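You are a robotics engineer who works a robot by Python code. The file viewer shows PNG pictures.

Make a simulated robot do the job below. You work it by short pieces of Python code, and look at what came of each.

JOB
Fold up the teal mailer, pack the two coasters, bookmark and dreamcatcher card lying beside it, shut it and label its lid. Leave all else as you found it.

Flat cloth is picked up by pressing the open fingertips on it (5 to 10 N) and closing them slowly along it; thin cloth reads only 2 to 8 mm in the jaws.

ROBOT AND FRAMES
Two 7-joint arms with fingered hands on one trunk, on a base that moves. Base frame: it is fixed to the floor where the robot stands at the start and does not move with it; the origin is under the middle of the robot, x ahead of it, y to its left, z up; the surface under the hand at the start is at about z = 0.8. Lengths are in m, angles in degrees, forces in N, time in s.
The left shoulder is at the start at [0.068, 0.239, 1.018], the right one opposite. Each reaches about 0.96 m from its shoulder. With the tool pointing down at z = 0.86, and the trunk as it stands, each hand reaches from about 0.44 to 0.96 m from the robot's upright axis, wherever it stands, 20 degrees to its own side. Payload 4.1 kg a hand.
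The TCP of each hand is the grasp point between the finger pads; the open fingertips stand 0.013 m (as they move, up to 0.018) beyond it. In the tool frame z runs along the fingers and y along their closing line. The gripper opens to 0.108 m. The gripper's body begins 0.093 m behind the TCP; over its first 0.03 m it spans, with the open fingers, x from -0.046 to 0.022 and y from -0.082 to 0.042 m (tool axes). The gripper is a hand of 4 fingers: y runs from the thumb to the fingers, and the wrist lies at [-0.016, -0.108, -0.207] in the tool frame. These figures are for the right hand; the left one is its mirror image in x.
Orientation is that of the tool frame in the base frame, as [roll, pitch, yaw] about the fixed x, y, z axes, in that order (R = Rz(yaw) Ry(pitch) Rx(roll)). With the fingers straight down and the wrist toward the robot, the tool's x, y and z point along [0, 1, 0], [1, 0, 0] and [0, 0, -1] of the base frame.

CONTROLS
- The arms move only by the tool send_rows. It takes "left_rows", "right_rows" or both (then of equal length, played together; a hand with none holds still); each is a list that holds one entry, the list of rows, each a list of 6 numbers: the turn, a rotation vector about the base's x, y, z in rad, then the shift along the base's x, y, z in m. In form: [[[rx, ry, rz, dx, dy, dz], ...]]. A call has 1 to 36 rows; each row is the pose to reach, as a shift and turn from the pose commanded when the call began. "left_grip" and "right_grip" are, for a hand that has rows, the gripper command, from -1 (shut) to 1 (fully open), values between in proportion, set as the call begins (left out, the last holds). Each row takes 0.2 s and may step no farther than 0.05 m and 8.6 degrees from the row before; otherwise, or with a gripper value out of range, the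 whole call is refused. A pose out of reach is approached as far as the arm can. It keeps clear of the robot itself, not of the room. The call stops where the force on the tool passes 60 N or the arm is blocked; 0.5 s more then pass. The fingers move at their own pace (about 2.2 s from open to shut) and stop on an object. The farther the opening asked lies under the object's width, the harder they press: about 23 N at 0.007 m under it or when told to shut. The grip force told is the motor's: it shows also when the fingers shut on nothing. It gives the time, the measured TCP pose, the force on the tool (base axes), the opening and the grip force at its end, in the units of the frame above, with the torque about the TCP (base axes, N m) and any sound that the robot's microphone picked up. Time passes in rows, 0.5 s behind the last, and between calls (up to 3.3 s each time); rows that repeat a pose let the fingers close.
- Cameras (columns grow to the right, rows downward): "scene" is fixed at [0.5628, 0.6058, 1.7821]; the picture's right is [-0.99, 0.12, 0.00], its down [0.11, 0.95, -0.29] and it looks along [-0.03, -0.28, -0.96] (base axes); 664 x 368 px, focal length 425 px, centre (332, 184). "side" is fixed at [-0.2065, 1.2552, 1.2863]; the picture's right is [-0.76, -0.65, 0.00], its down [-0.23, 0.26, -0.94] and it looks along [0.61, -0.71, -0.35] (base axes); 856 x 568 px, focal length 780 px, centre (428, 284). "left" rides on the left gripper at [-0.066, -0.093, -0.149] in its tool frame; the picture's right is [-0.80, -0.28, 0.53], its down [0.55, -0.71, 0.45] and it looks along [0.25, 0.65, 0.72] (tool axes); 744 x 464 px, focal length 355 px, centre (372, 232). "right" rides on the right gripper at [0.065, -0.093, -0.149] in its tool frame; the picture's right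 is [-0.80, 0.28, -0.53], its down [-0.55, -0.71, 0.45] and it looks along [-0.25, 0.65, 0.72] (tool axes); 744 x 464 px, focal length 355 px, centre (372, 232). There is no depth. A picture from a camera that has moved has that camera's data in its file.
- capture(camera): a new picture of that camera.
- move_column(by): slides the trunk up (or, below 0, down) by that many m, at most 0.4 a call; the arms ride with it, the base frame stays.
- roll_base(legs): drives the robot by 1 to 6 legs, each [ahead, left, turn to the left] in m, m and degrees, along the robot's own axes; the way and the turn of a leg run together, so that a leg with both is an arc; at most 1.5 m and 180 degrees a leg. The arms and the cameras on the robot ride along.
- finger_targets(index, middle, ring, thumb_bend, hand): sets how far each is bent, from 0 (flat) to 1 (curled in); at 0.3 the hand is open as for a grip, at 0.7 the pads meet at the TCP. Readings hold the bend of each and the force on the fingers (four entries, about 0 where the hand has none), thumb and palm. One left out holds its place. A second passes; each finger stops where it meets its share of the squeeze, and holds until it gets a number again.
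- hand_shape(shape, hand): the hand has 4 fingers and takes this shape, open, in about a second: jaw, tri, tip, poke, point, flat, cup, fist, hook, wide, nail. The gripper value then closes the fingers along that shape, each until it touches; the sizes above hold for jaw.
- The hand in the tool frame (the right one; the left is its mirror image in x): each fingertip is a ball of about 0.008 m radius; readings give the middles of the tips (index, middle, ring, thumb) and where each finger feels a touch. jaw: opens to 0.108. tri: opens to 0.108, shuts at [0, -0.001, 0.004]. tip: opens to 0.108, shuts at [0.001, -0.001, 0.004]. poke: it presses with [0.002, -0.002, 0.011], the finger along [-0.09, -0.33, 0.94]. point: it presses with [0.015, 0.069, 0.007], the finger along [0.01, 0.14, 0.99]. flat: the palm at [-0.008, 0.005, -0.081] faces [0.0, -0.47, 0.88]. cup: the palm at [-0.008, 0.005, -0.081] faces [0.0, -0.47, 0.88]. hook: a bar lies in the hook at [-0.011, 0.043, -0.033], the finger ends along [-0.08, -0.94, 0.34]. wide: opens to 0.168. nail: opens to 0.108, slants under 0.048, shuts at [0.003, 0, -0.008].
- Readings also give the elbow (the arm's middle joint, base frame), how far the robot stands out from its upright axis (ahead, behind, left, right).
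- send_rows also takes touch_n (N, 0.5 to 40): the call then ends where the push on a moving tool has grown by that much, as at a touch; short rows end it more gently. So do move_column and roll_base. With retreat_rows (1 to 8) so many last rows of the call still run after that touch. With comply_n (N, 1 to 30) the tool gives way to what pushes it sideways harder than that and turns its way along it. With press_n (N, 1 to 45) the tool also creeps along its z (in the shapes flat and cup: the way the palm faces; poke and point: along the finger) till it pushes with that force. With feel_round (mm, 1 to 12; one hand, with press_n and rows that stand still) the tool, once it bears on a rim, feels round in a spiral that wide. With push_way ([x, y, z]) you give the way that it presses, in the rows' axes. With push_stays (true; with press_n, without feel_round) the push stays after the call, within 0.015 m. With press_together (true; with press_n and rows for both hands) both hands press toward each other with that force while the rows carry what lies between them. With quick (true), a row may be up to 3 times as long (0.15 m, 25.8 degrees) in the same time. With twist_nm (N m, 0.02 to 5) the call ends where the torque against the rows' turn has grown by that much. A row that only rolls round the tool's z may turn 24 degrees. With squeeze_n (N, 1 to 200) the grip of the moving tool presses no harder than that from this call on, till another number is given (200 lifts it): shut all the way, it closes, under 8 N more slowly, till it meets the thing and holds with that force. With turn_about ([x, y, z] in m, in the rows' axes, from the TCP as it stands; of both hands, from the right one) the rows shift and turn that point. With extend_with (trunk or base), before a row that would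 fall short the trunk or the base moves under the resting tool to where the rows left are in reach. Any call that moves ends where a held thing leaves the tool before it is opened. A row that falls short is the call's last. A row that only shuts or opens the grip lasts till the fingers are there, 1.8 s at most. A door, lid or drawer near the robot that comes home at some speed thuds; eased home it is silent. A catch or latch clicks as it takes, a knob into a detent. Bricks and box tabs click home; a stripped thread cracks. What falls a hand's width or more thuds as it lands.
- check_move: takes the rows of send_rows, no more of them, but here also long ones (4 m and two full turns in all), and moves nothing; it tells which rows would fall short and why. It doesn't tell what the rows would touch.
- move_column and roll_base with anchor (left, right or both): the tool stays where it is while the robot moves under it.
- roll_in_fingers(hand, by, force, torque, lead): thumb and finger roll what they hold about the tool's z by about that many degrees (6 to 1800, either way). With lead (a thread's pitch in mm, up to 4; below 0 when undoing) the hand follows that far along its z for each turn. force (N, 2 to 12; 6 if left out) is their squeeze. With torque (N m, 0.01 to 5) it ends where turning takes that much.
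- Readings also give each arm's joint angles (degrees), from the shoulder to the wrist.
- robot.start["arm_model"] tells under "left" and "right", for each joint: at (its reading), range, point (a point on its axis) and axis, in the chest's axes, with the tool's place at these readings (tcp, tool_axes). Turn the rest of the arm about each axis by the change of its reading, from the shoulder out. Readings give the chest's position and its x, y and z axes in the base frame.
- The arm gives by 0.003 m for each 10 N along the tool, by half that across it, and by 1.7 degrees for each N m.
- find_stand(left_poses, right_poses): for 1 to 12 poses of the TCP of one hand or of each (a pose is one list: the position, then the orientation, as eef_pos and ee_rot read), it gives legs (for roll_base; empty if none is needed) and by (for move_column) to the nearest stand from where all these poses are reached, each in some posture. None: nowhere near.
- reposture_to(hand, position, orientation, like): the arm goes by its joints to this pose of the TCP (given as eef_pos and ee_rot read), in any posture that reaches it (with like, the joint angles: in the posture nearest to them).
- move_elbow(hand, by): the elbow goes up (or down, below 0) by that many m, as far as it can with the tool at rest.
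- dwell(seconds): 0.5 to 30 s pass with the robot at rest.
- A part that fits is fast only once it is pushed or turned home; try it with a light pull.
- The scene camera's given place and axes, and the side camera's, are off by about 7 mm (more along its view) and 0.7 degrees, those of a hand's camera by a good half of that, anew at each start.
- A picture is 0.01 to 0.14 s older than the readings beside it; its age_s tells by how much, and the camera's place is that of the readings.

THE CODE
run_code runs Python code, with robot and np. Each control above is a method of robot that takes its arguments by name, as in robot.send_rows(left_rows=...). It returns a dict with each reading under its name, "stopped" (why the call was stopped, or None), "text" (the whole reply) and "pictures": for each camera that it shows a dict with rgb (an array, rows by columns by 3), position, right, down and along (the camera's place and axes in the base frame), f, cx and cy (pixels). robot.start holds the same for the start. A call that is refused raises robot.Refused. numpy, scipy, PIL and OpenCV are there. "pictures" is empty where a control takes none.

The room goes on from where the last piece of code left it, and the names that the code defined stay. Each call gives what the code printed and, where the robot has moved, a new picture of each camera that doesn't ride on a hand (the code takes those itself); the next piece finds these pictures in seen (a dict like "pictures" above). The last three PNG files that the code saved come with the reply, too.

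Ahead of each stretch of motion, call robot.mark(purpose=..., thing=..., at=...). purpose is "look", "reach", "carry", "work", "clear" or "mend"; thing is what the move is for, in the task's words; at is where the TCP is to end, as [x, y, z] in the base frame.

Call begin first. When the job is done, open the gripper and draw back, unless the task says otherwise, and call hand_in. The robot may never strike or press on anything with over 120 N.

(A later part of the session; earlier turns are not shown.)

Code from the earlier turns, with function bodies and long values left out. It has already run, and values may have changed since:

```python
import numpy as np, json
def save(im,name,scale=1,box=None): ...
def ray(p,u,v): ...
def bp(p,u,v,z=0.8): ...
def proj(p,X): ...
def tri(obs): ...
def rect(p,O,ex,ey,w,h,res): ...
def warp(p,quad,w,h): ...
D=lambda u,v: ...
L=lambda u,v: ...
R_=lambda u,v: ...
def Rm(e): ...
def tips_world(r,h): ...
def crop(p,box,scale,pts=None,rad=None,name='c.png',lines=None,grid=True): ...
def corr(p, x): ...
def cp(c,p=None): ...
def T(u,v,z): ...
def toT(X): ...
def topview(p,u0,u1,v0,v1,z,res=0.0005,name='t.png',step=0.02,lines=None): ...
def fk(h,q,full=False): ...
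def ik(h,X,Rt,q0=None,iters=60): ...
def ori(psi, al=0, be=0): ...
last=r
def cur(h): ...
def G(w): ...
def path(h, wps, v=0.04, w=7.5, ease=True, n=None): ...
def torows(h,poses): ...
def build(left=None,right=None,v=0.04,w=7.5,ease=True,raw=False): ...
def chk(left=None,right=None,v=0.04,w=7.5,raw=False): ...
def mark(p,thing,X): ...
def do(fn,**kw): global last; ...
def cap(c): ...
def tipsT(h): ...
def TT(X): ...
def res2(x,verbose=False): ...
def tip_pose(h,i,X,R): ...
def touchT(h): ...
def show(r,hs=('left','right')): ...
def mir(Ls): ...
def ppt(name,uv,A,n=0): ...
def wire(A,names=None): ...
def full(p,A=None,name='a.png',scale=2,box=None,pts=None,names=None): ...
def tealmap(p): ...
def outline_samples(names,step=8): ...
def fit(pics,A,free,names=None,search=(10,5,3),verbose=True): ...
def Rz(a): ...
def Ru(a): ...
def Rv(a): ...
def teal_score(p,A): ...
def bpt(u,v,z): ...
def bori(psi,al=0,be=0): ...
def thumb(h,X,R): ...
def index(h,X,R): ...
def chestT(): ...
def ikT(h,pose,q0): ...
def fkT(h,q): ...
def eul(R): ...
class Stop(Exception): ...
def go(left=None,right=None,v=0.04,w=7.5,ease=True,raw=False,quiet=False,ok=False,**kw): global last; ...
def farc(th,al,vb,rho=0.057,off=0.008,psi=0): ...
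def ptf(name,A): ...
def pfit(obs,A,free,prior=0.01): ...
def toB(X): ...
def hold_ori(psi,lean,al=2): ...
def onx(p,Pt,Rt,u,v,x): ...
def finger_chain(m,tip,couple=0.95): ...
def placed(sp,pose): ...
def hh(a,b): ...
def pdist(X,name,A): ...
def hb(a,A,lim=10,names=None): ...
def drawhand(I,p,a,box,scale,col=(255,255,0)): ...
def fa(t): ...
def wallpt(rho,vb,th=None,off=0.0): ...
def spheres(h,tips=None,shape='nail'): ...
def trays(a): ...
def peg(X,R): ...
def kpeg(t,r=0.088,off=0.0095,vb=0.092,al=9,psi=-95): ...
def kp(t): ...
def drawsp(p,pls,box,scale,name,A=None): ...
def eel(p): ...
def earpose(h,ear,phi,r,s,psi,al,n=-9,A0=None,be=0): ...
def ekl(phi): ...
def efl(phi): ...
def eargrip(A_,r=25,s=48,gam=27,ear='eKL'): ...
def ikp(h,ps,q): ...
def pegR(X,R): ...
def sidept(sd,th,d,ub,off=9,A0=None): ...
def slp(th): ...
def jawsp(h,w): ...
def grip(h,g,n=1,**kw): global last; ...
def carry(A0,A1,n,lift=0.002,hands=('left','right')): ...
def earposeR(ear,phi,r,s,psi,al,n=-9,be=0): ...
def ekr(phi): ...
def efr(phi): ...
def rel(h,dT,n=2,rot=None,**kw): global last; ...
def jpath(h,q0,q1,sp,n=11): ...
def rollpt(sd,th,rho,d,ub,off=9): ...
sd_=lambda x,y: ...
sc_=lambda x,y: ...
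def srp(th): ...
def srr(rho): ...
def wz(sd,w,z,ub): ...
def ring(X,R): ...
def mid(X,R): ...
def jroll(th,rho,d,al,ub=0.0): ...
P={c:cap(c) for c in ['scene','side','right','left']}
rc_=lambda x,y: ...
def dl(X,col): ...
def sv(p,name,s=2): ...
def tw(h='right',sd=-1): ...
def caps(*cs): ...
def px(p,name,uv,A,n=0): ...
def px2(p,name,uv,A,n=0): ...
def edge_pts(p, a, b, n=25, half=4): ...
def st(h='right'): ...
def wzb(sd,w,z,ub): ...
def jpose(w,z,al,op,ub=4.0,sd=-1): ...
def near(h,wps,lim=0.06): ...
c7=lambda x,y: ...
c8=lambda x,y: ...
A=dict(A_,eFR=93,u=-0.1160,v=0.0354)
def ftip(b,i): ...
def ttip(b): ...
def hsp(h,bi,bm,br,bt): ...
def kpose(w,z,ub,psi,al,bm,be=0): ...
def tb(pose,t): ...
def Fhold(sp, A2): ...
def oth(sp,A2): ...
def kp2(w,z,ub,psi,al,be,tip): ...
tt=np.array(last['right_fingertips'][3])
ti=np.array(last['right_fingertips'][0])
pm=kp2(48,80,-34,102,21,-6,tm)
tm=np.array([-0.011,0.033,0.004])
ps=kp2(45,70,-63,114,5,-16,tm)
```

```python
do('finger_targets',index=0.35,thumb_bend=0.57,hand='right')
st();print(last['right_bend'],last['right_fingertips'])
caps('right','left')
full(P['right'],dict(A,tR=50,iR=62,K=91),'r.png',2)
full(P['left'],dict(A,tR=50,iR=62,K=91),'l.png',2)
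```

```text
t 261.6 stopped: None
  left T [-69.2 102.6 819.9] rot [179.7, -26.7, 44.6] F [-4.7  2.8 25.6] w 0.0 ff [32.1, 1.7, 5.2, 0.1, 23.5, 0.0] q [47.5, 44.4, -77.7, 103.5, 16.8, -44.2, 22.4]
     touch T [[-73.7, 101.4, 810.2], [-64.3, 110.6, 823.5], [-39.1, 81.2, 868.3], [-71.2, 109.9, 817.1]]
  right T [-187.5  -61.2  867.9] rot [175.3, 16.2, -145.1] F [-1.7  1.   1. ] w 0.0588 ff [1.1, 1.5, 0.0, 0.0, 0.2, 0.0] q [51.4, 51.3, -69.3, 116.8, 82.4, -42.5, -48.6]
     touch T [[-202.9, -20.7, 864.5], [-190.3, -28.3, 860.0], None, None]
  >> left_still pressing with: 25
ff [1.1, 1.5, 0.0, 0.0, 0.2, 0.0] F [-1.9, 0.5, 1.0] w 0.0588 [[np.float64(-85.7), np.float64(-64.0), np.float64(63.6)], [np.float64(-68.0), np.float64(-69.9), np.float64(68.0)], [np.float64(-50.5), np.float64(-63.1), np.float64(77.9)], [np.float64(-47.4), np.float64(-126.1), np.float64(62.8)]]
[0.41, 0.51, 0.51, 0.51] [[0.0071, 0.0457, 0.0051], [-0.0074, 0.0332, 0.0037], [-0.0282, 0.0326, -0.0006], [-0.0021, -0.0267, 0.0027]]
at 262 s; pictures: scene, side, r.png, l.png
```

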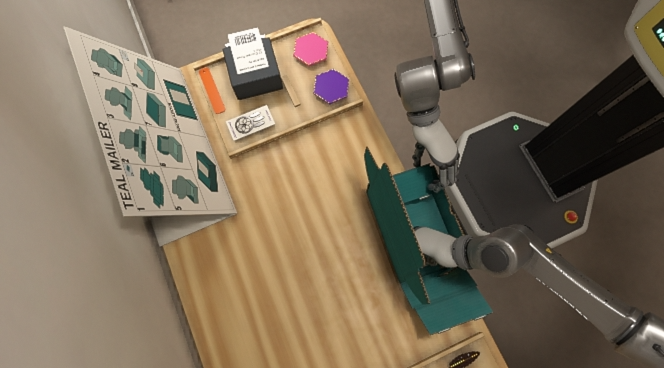

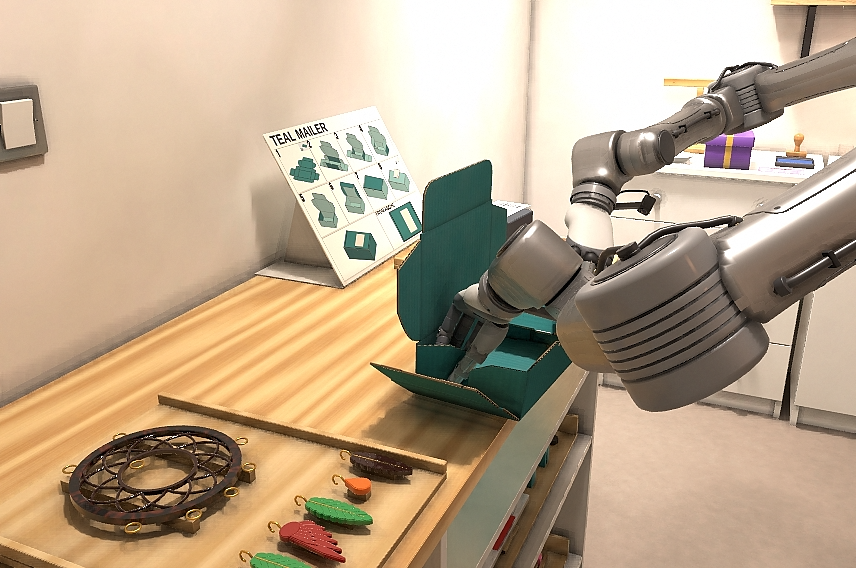

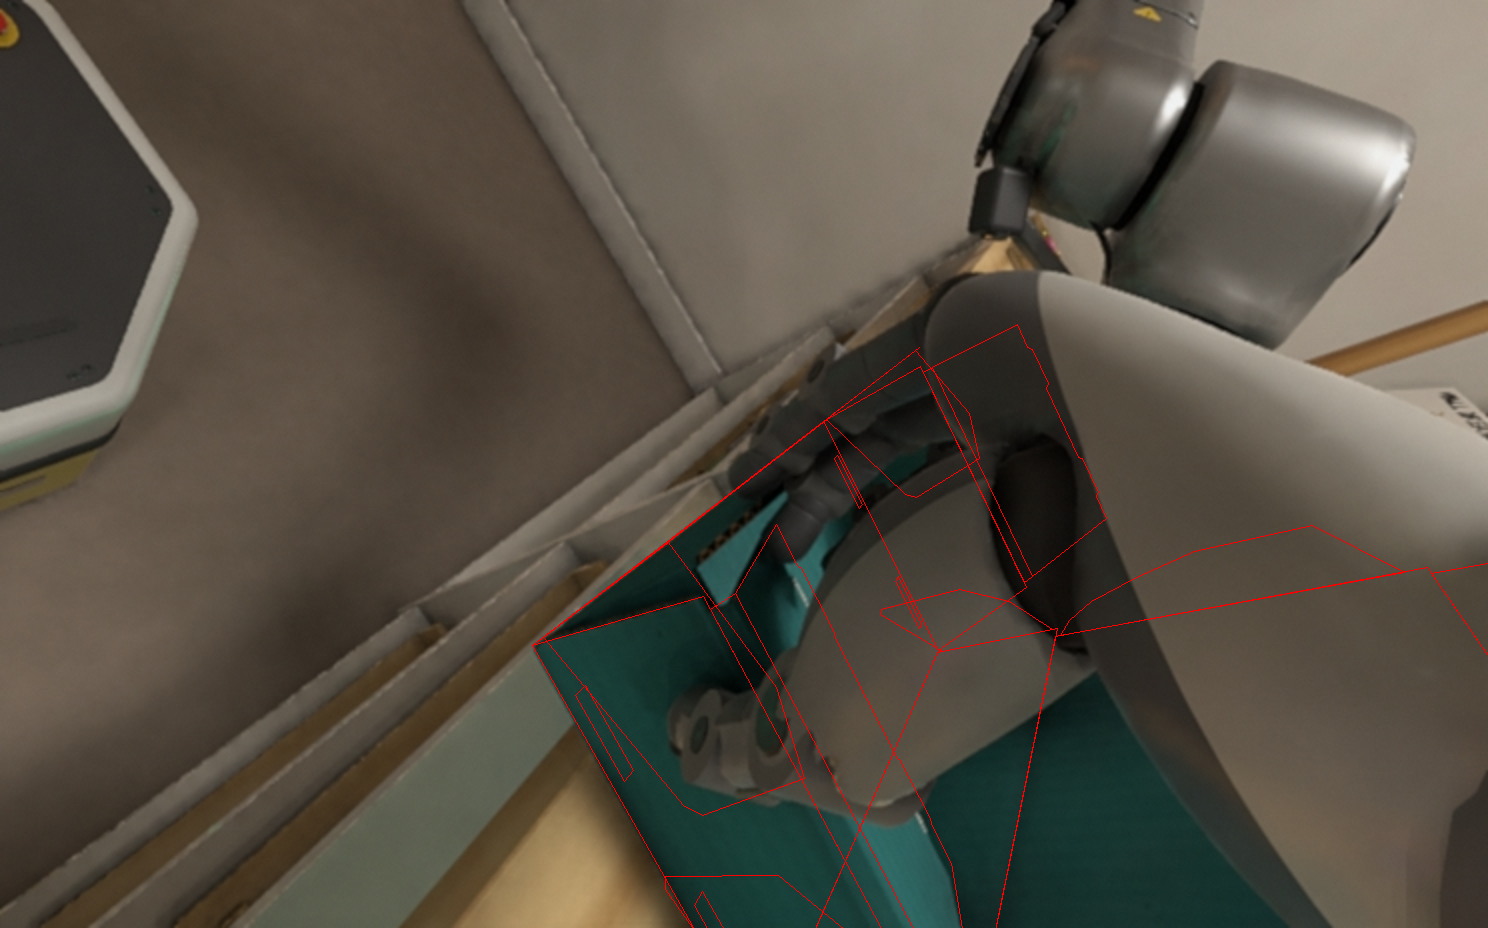

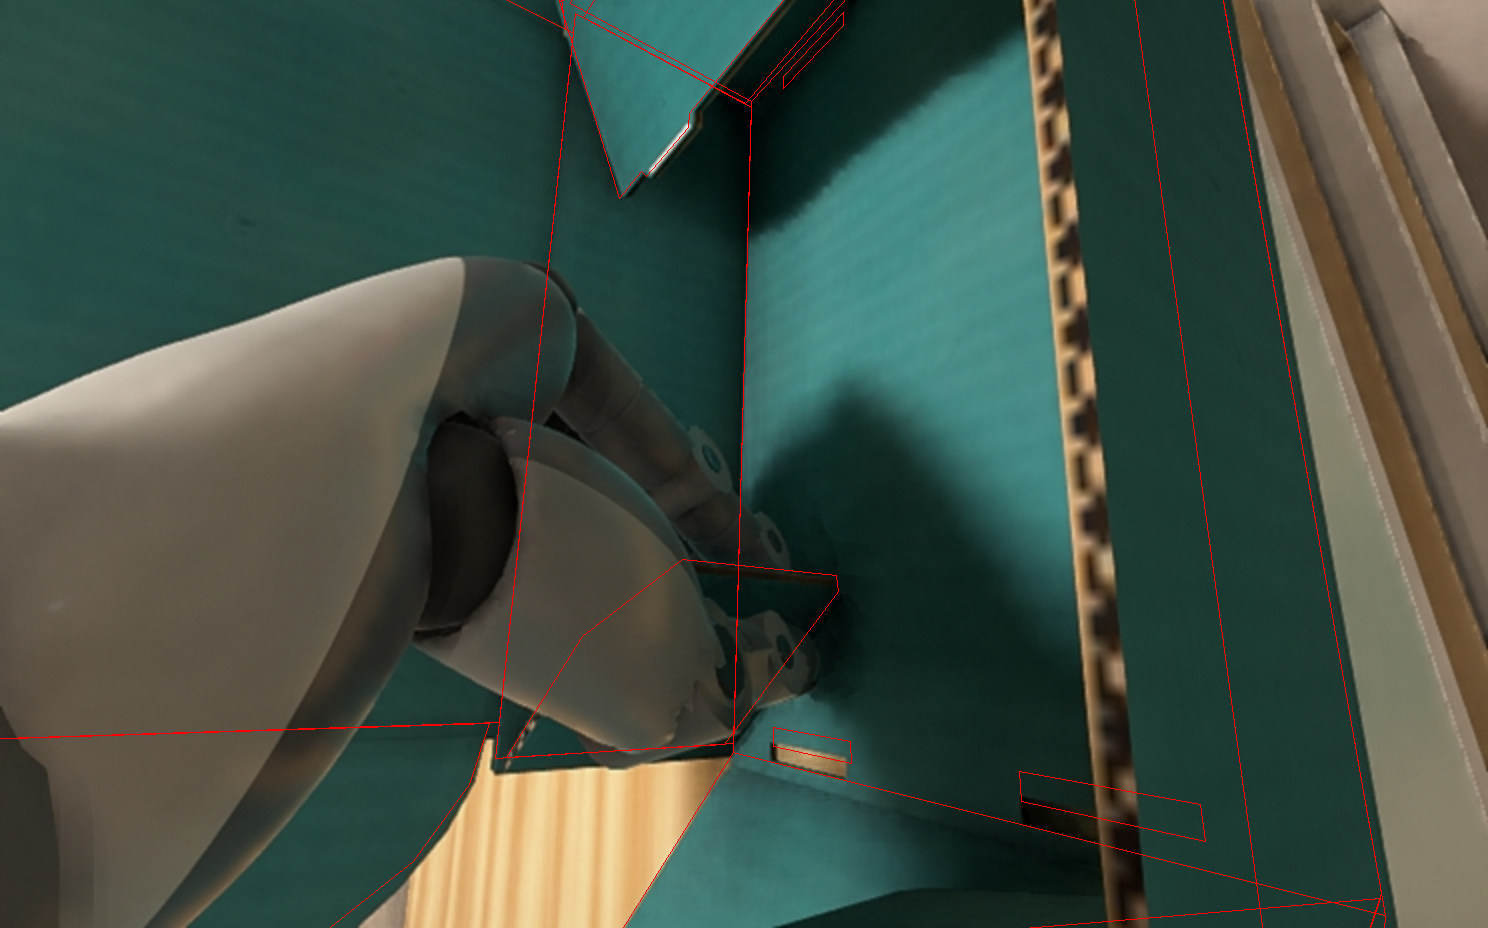

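```python
tm=np.array([-0.009,0.033,0.004])
ps=kp2(44,56,-62,112,5,-10,tm)
print('th',tb(ps,np.array([-0.002,-0.0267,0.003])),'idx',tb(ps,np.array([.008,.0457,0.005])))
near('right',[ps],0.03)
mark('work','right inner wall of the mailer',ps[0])
go(right=[ps],v=0.003,w=2,ok=True)
st()
do('finger_targets',index=0.33,middle=0.58,ring=0.58,thumb_bend=0.61,hand='right')
st();print(last['right_bend'],last['right_fingertips'])
caps('right','left')
full(P['right'],dict(A,tR=70,iR=72,K=91,F=88),'r.png',2)
full(P['left'],dict(A,tR=70,iR=72,K=91,F=88),'l.png',2)
```

```text
th [-45.4 -13.5  50.6] idx [-82.3  49.5  53.2]
t 263.4 stopped: None
  left T [-69.1 102.5 819.9] rot [179.7, -26.7, 44.6] F [-4.6  3.1 25.7] w 0.0 ff [32.4, 1.6, 5.5, 0.0, 23.6, 0.0] q [47.4, 44.4, -77.7, 103.5, 16.8, -44.2, 22.4]
     touch T [[-72.7, 101.5, 809.8], [-64.1, 111.5, 823.7], [-38.6, 81.1, 867.5], [-71.2, 109.1, 818.3]]
  right T [-183.5  -61.7  858.2] rot [174.8, 10.1, -146.7] F [-0.4  0.2  1.5] w 0.0714 ff [0.3, 1.8, 0.0, 0.1, 0.0, 0.1] q [52.9, 49.3, -69.1, 111.9, 89.3, -45.6, -49.5]
     touch T [[-200.9, -8.4, 861.0], [-187.7, -28.2, 849.4], None, None]
  >> left_still pressing with: 25
ff [0.3, 1.8, 0.0, 0.1, 0.0, 0.1] F [-0.5, 0.1, 1.5] w 0.0714 [[np.float64(-87.5), np.float64(-52.3), np.float64(59.4)], [np.float64(-63.0), np.float64(-69.8), np.float64(57.8)], [np.float64(-44.4), np.float64(-63.2), np.float64(65.6)], [np.float64(-44.4), np.float64(-126.7), np.float64(52.5)]]
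t 264.7 stopped: None
  left T [-69.2 102.4 819.8] rot [179.7, -26.7, 44.6] F [-4.7  5.1 25.6] w 0.0 ff [31.9, 1.6, 5.7, 0.0, 24.1, 0.1] q [47.4, 44.4, -77.7, 103.6, 16.7, -44.2, 22.4]
     touch T [[-73.1, 101.1, 810.4], [-64.3, 111.2, 823.8], [-38.5, 82.1, 868.4], [-70.7, 109.3, 816.6]]
  right T [-181.7  -63.   857.6] rot [175.0, 10.2, -146.6] F [ 1.1 -4.1  0.8] w 0.0622 ff [0.8, 2.0, 0.0, 0.1, 5.3, 0.0] q [52.9, 49.4, -69.2, 112.0, 89.1, -45.7, -49.4]
     touch T [[-200.2, -9.8, 861.6], [-183.0, -34.7, 846.9], None, [-174.5, -73.2, 853.3]]
  >> left_still pressing with: 25
ff [0.8, 2.0, 0.0, 0.1, 5.3, 0.0] F [2.2, -3.6, 0.8] w 0.0622 [[np.float64(-85.3), np.float64(-52.5), np.float64(55.8)], [np.float64(-56.7), np.float64(-75.9), np.float64(55.3)], [np.float64(-40.4), np.float64(-70.4), np.float64(63.6)], [np.float64(-47.7), np.float64(-119.4), np.float64(52.8)]]
[0.32, 0.55, 0.57, 0.63] [[0.0079, 0.0595, 0.0046], [-0.0093, 0.0268, 0.0053], [-0.0276, 0.0261, 0.0001], [-0.0007, -0.0168, 0.0025]]
at 265 s; pictures: scene, side, r.png, l.png
```

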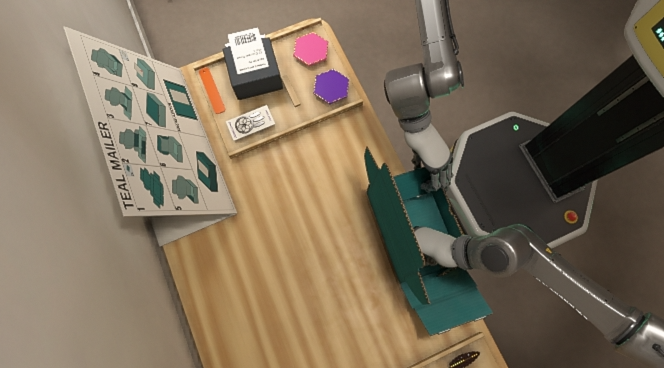

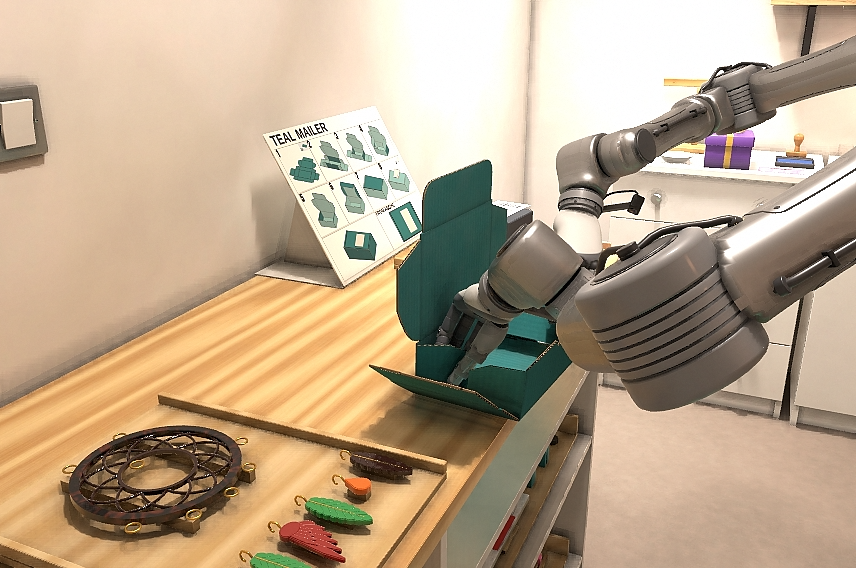

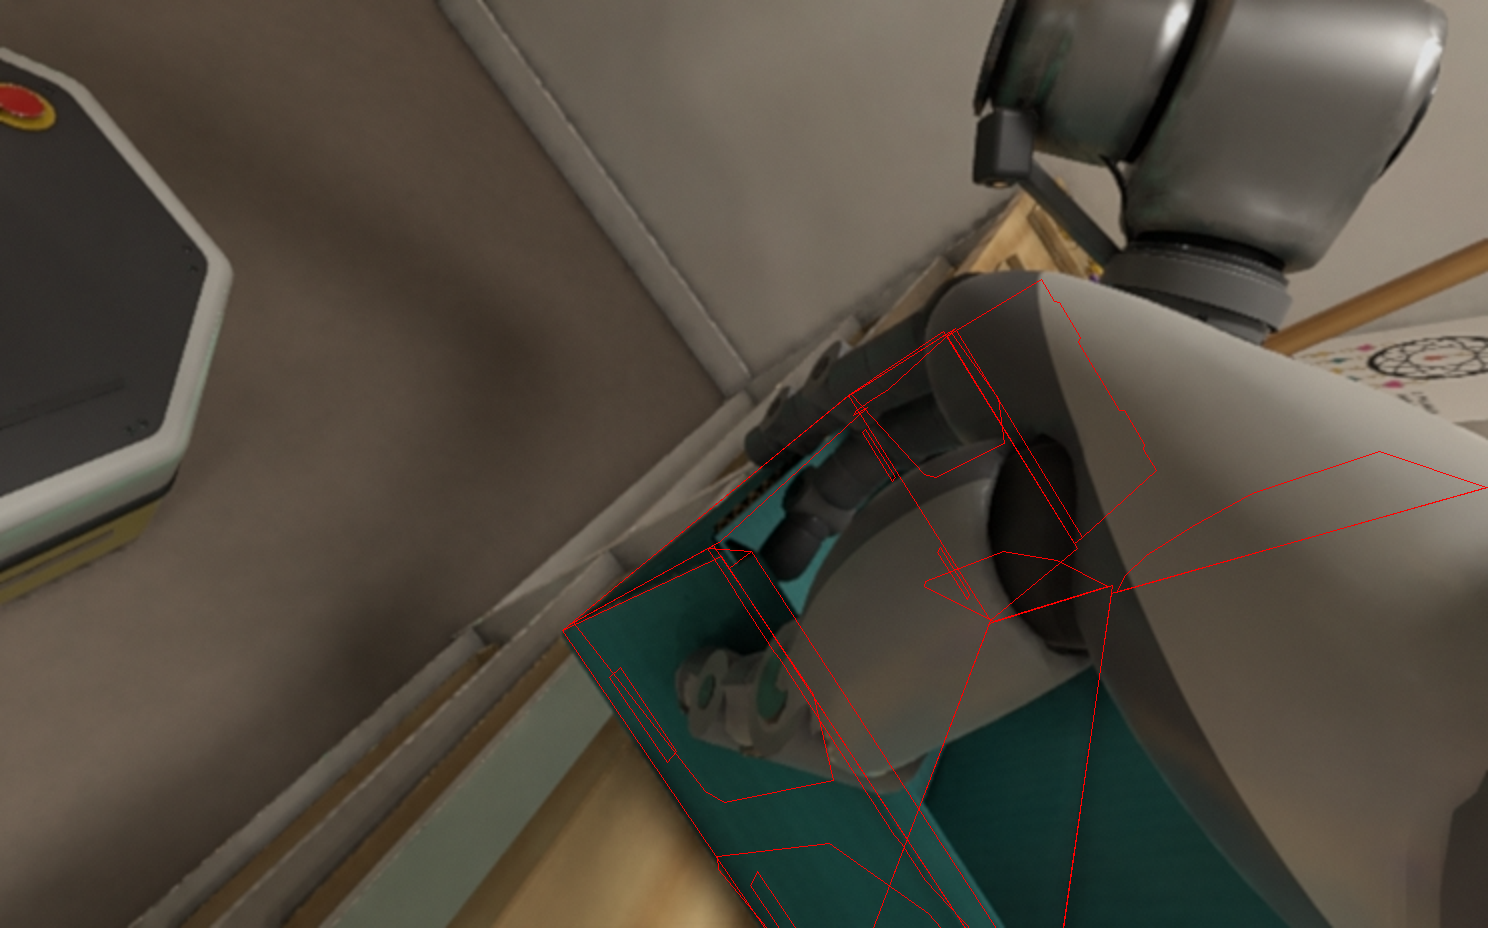

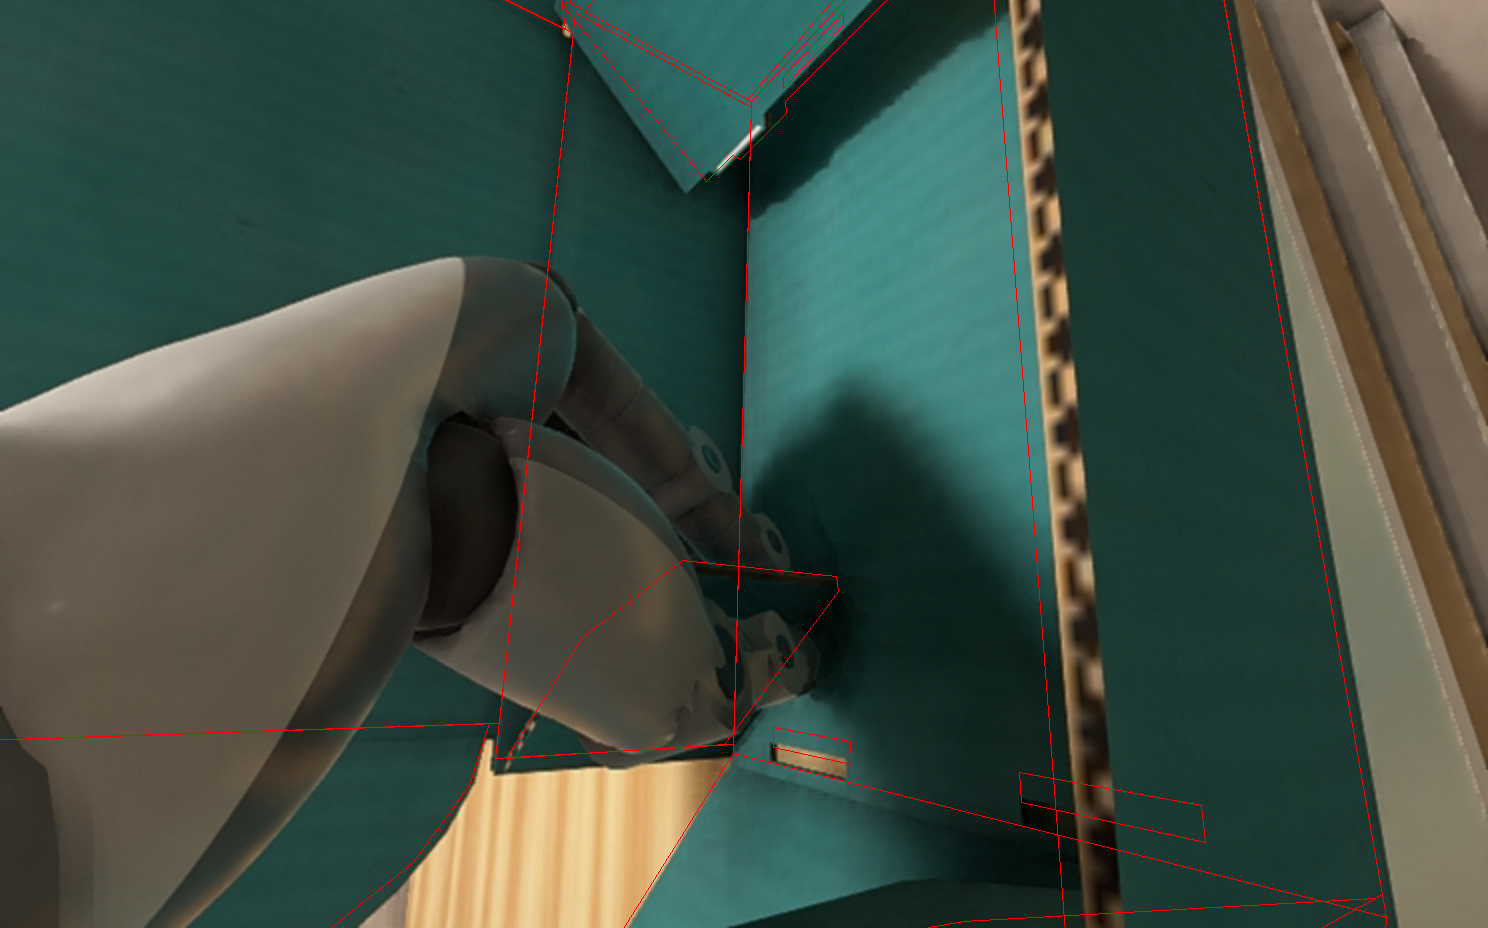

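```python
ps=kp2(-10,41,-47,110,3,-5,(-0.001,-0.021,0.003))
print('mid',tb(ps,np.array([-0.0095,0.026,0.004])),tb(ps,np.array([-0.0095,0.016,0.004])),'idx',tb(ps,np.array([.008,.0595,0.005])))
near('right',[ps],0.03)
mark('work','right inner wall of the mailer',ps[0])
go(right=[ps],v=0.003,w=2,ok=True)
st();print(last['right_bend'],last['right_fingertips'])
do('finger_targets',index=0.31,middle=0.64,ring=0.64,hand='right')
st();print(last['right_bend'],last['right_fingertips'])
caps('right','left')
full(P['right'],dict(A,tR=80,iR=80,K=91,F=87),'r.png',2)
full(P['left'],dict(A,tR=80,iR=80,K=91,F=87),'l.png',2)
```

```text
mid [-55.2  37.   43.2] [-51.8  27.6  42.7] idx [-83.1  62.5  42.4]
t 265.6 stopped: stopped in row 3 (right hand): the held thing left the tool; the commanded pose is now the measured one
  left T [-69.2 102.4 819.8] rot [179.7, -26.7, 44.6] F [-4.9  3.4 24.8] w 0.0 ff [32.4, 1.7, 5.6, 0.1, 24.0, 0.0] q [47.5, 44.3, -77.7, 103.5, 16.8, -44.2, 22.4]
     touch T [[-73.7, 101.5, 810.5], [-63.4, 111.1, 823.7], [-38.7, 81.0, 868.2], [-70.5, 109.6, 817.5]]
  right T [-182.5  -59.6  856.6] rot [174.9, 9.5, -147.1] F [0.1 0.5 0.6] w 0.0675 ff [0.4, 1.4, 0.0, 0.0, 1.5, 0.0] q [53.0, 49.1, -69.2, 111.9, 88.9, -45.8, -48.3]
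     touch T [[-200.7, -8.9, 866.2], [-182.9, -34.2, 846.3], None, [-173.1, -73.4, 851.1]]
  >> left_still pressing with: 25
ff [0.4, 1.4, 0.0, 0.0, 1.5, 0.0] F [0.0, 0.5, 0.6] w 0.0675 [[np.float64(-86.0), np.float64(-48.9), np.float64(55.0)], [np.float64(-56.1), np.float64(-72.7), np.float64(54.6)], [np.float64(-41.2), np.float64(-67.1), np.float64(62.3)], [np.float64(-46.0), np.float64(-121.7), np.float64(49.5)]]
[0.32, 0.56, 0.57, 0.61] [[0.0079, 0.0595, 0.0046], [-0.0107, 0.026, 0.0051], [-0.0276, 0.0261, 0.0001], [-0.001, -0.0233, 0.0043]]
t 266.9 stopped: None
  left T [-69.1 102.4 819.8] rot [179.7, -26.7, 44.6] F [-5.4  4.2 26.4] w 0.0 ff [32.5, 1.6, 6.1, 0.0, 24.2, 0.0] q [47.4, 44.4, -77.7, 103.6, 16.7, -44.2, 22.4]
     touch T [[-73.6, 101.5, 810.5], [-64.0, 110.4, 824.0], [-38.0, 81.6, 868.5], [-71.1, 108.7, 817.3]]
  right T [-183.3  -61.   855.7] rot [174.9, 9.5, -147.1] F [ 0.4 -1.4 -0.7] w 0.0682 ff [0.0, 1.9, 0.0, 0.1, 3.9, 0.1] q [52.9, 49.1, -69.2, 111.8, 89.0, -45.8, -48.5]
     touch T [None, [-182.1, -38.1, 844.0], None, [-175.9, -72.6, 853.1]]
  >> left_still pressing with: 25
ff [0.0, 1.9, 0.0, 0.1, 3.9, 0.1] F [0.8, -1.2, -0.7] w 0.0682 [[np.float64(-88.2), np.float64(-48.1), np.float64(56.2)], [np.float64(-56.5), np.float64(-78.4), np.float64(52.4)], [np.float64(-38.9), np.float64(-78.8), np.float64(59.7)], [np.float64(-48.1), np.float64(-121.6), np.float64(50.1)]]
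[0.31, 0.58, 0.64, 0.6] [[0.0081, 0.0623, 0.0027], [-0.0092, 0.0219, 0.0058], [-0.0263, 0.0154, 0.0007], [-0.0006, -0.0212, 0.0029]]
at 267 s; pictures: scene, side, r.png, l.png
```

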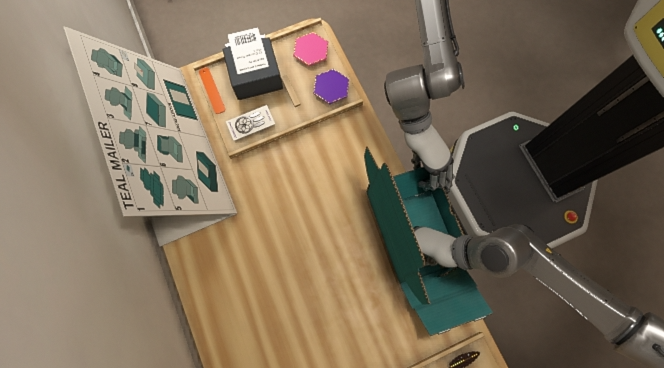

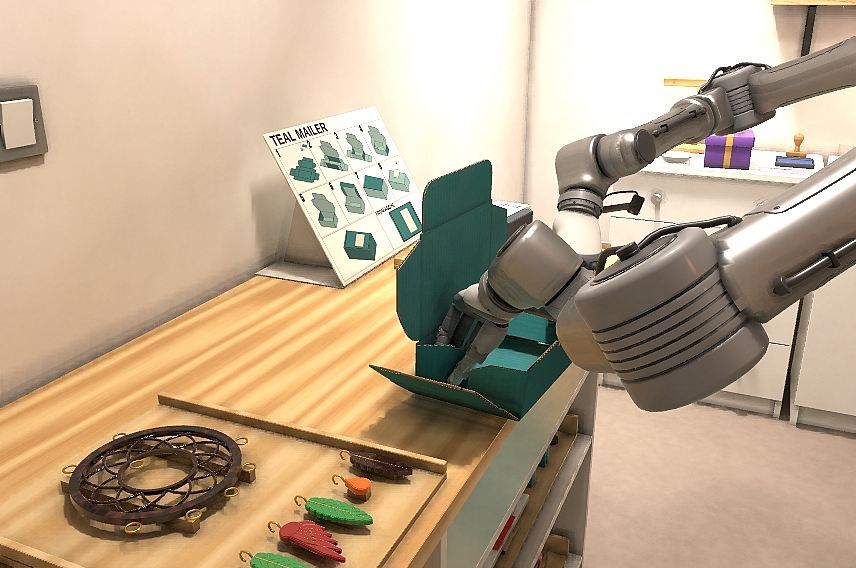

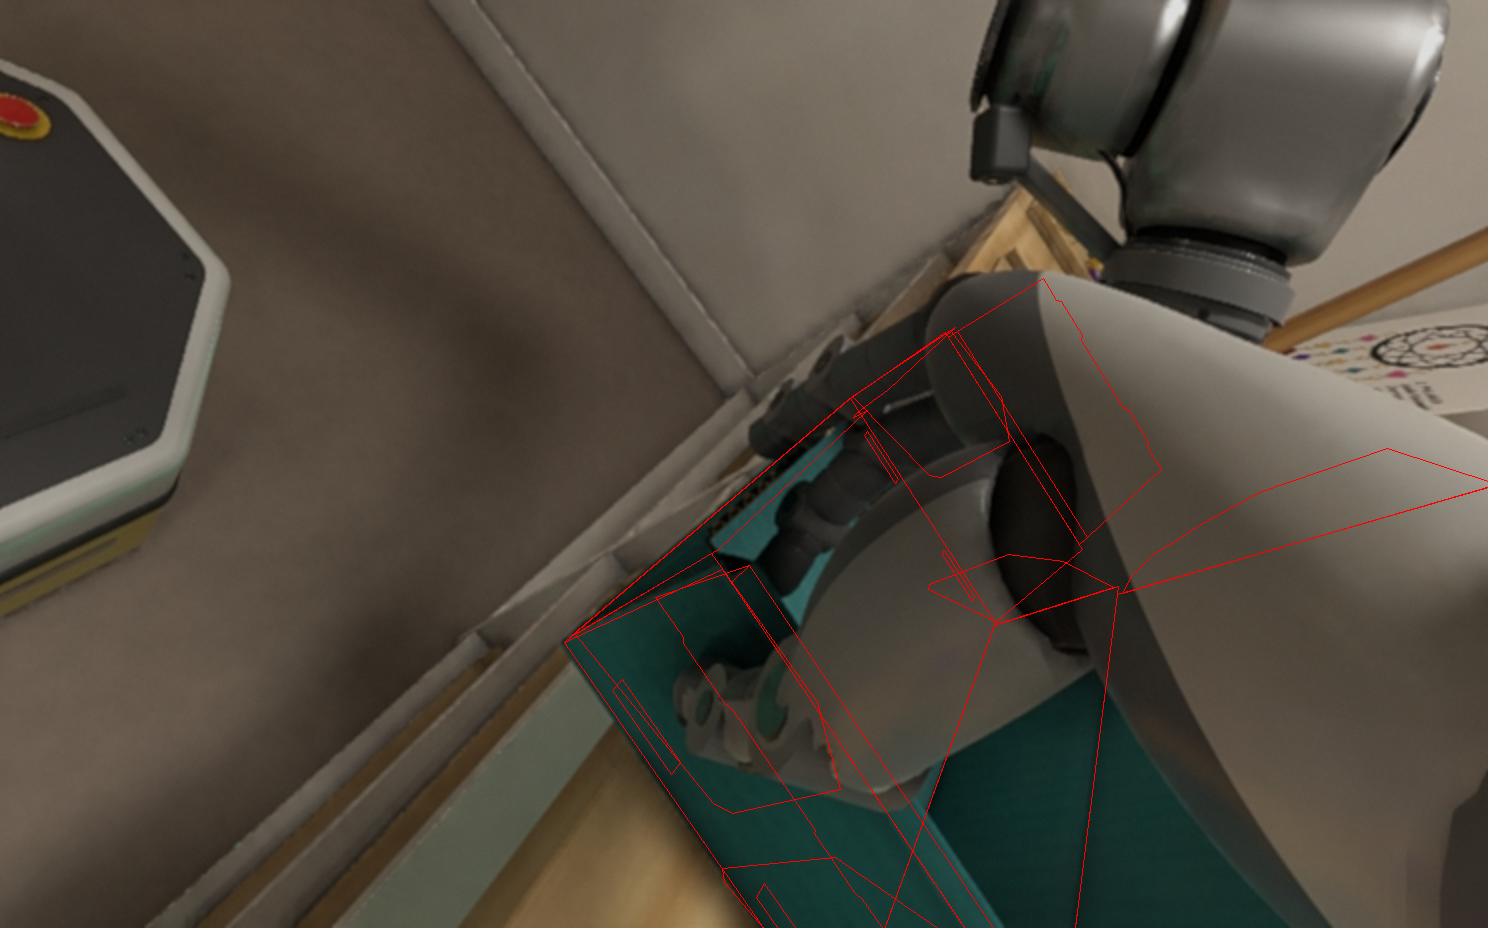

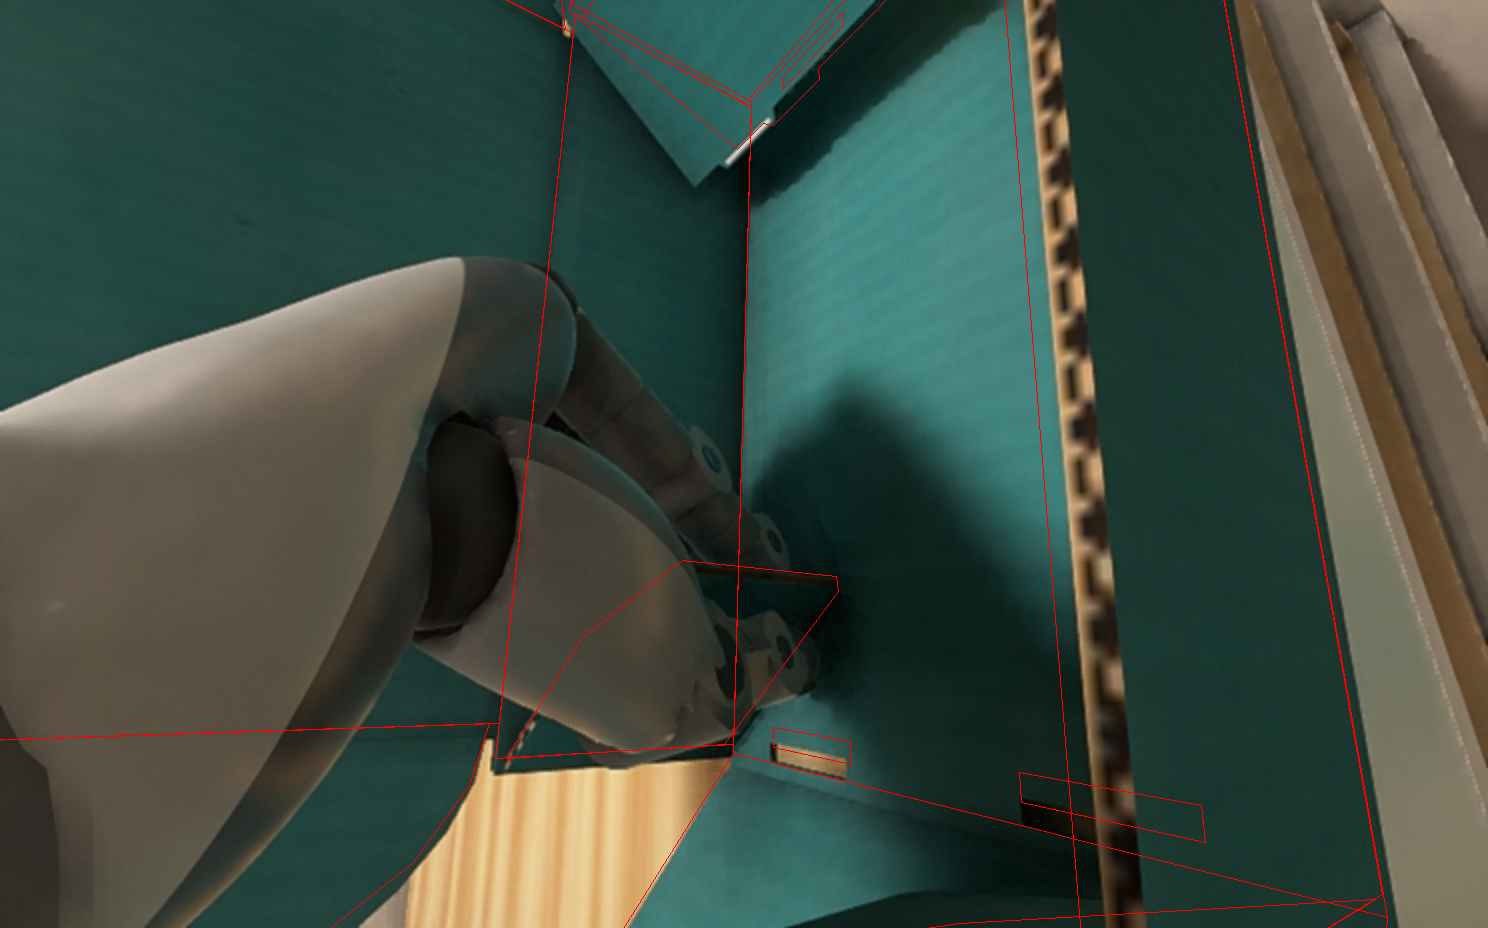

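```python
def goc(tries=3,**kw):
    for k in range(tries):
        r=go(ok=True,**kw)
        if not (r['stopped'] and 'left the tool' in r['stopped']): break
        for h in ('left','right'):
            if kw.get(h) is not None: kw[h]=kw[h][-1:]
        kw.pop('left_grip',None);kw.pop('right_grip',None)
    return r
ps=kp2(-10.5,35,-47,110,1,-3,(-0.001,-0.021,0.003))
print('mid',tb(ps,np.array([-0.0095,0.016,0.004])),'idx',tb(ps,np.array([.008,.0615,0.004])))
near('right',[ps],0.03)
goc(right=[ps],v=0.004,w=2)
st();print(last['right_bend'],last['right_fingertips'])
caps('right','left')
full(P['right'],dict(A,tR=80,iR=80,K=91,F=87),'r.png',2)
full(P['left'],dict(A,tR=80,iR=80,K=91,F=87),'l.png',2)
```

```text
mid [-51.7  27.2  35.1] idx [-83.7  63.9  35. ]
t 268.6 stopped: stopped in row 6 (right hand): the held thing left the tool; the commanded pose is now the measured one
  left T [-69.1 102.4 819.8] rot [179.7, -26.7, 44.6] F [-5.2  3.4 25.2] w 0.0 ff [32.8, 1.6, 5.7, 0.1, 24.2, 0.1] q [47.4, 44.3, -77.7, 103.6, 16.8, -44.2, 22.4]
     touch T [[-72.3, 101.4, 810.4], [-64.3, 111.0, 823.7], [-38.6, 81.4, 867.7], [-71.0, 109.5, 817.3]]
  right T [-181.7  -60.8  843.1] rot [178.2, 3.9, -148.7] F [-0.2  1.2 -0.4] w 0.0697 ff [0.3, 1.2, 0.0, 0.0, 0.9, 0.0] q [54.9, 46.5, -70.9, 108.3, 89.6, -49.6, -44.1]
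     touch T [None, [-179.4, -42.9, 831.6], None, [-173.8, -74.0, 838.9]]
  >> left_still pressing with: 25
t 270.0 stopped: None
  left T [-69.1 102.4 819.8] rot [179.7, -26.7, 44.6] F [-5.1  4.9 24.3] w 0.0 ff [32.7, 1.6, 5.4, 0.0, 24.0, 0.1] q [47.5, 44.3, -77.7, 103.5, 16.8, -44.2, 22.4]
     touch T [[-72.9, 101.5, 810.1], [-63.8, 110.3, 824.4], [-38.4, 81.7, 868.5], [-69.8, 109.4, 816.6]]
  right T [-182.2  -63.3  842.5] rot [179.0, 3.4, -148.9] F [-0.5 -1.   3.8] w 0.0611 ff [1.3, 1.8, 0.0, 0.1, 3.6, 0.0] q [55.2, 46.3, -71.3, 107.9, 89.3, -50.2, -43.5]
     touch T [[-198.1, -13.9, 866.9], [-177.9, -48.2, 832.7], None, [-176.2, -73.0, 840.3]]
  >> left_still pressing with: 25
ff [1.3, 1.8, 0.0, 0.1, 3.6, 0.0] F [-0.2, -1.1, 3.8] w 0.0611 [[np.float64(-82.9), np.float64(-53.1), np.float64(37.8)], [np.float64(-53.2), np.float64(-84.8), np.float64(36.9)], [np.float64(-36.3), np.float64(-81.5), np.float64(42.6)], [np.float64(-49.5), np.float64(-120.1), np.float64(38.9)]]
[0.33, 0.61, 0.64, 0.61] [[0.0079, 0.058, 0.0042], [-0.009, 0.018, 0.0055], [-0.0263, 0.0154, 0.0007], [-0.0005, -0.0164, 0.0023]]
at 270 s; pictures: scene, side, r.png, l.png
```

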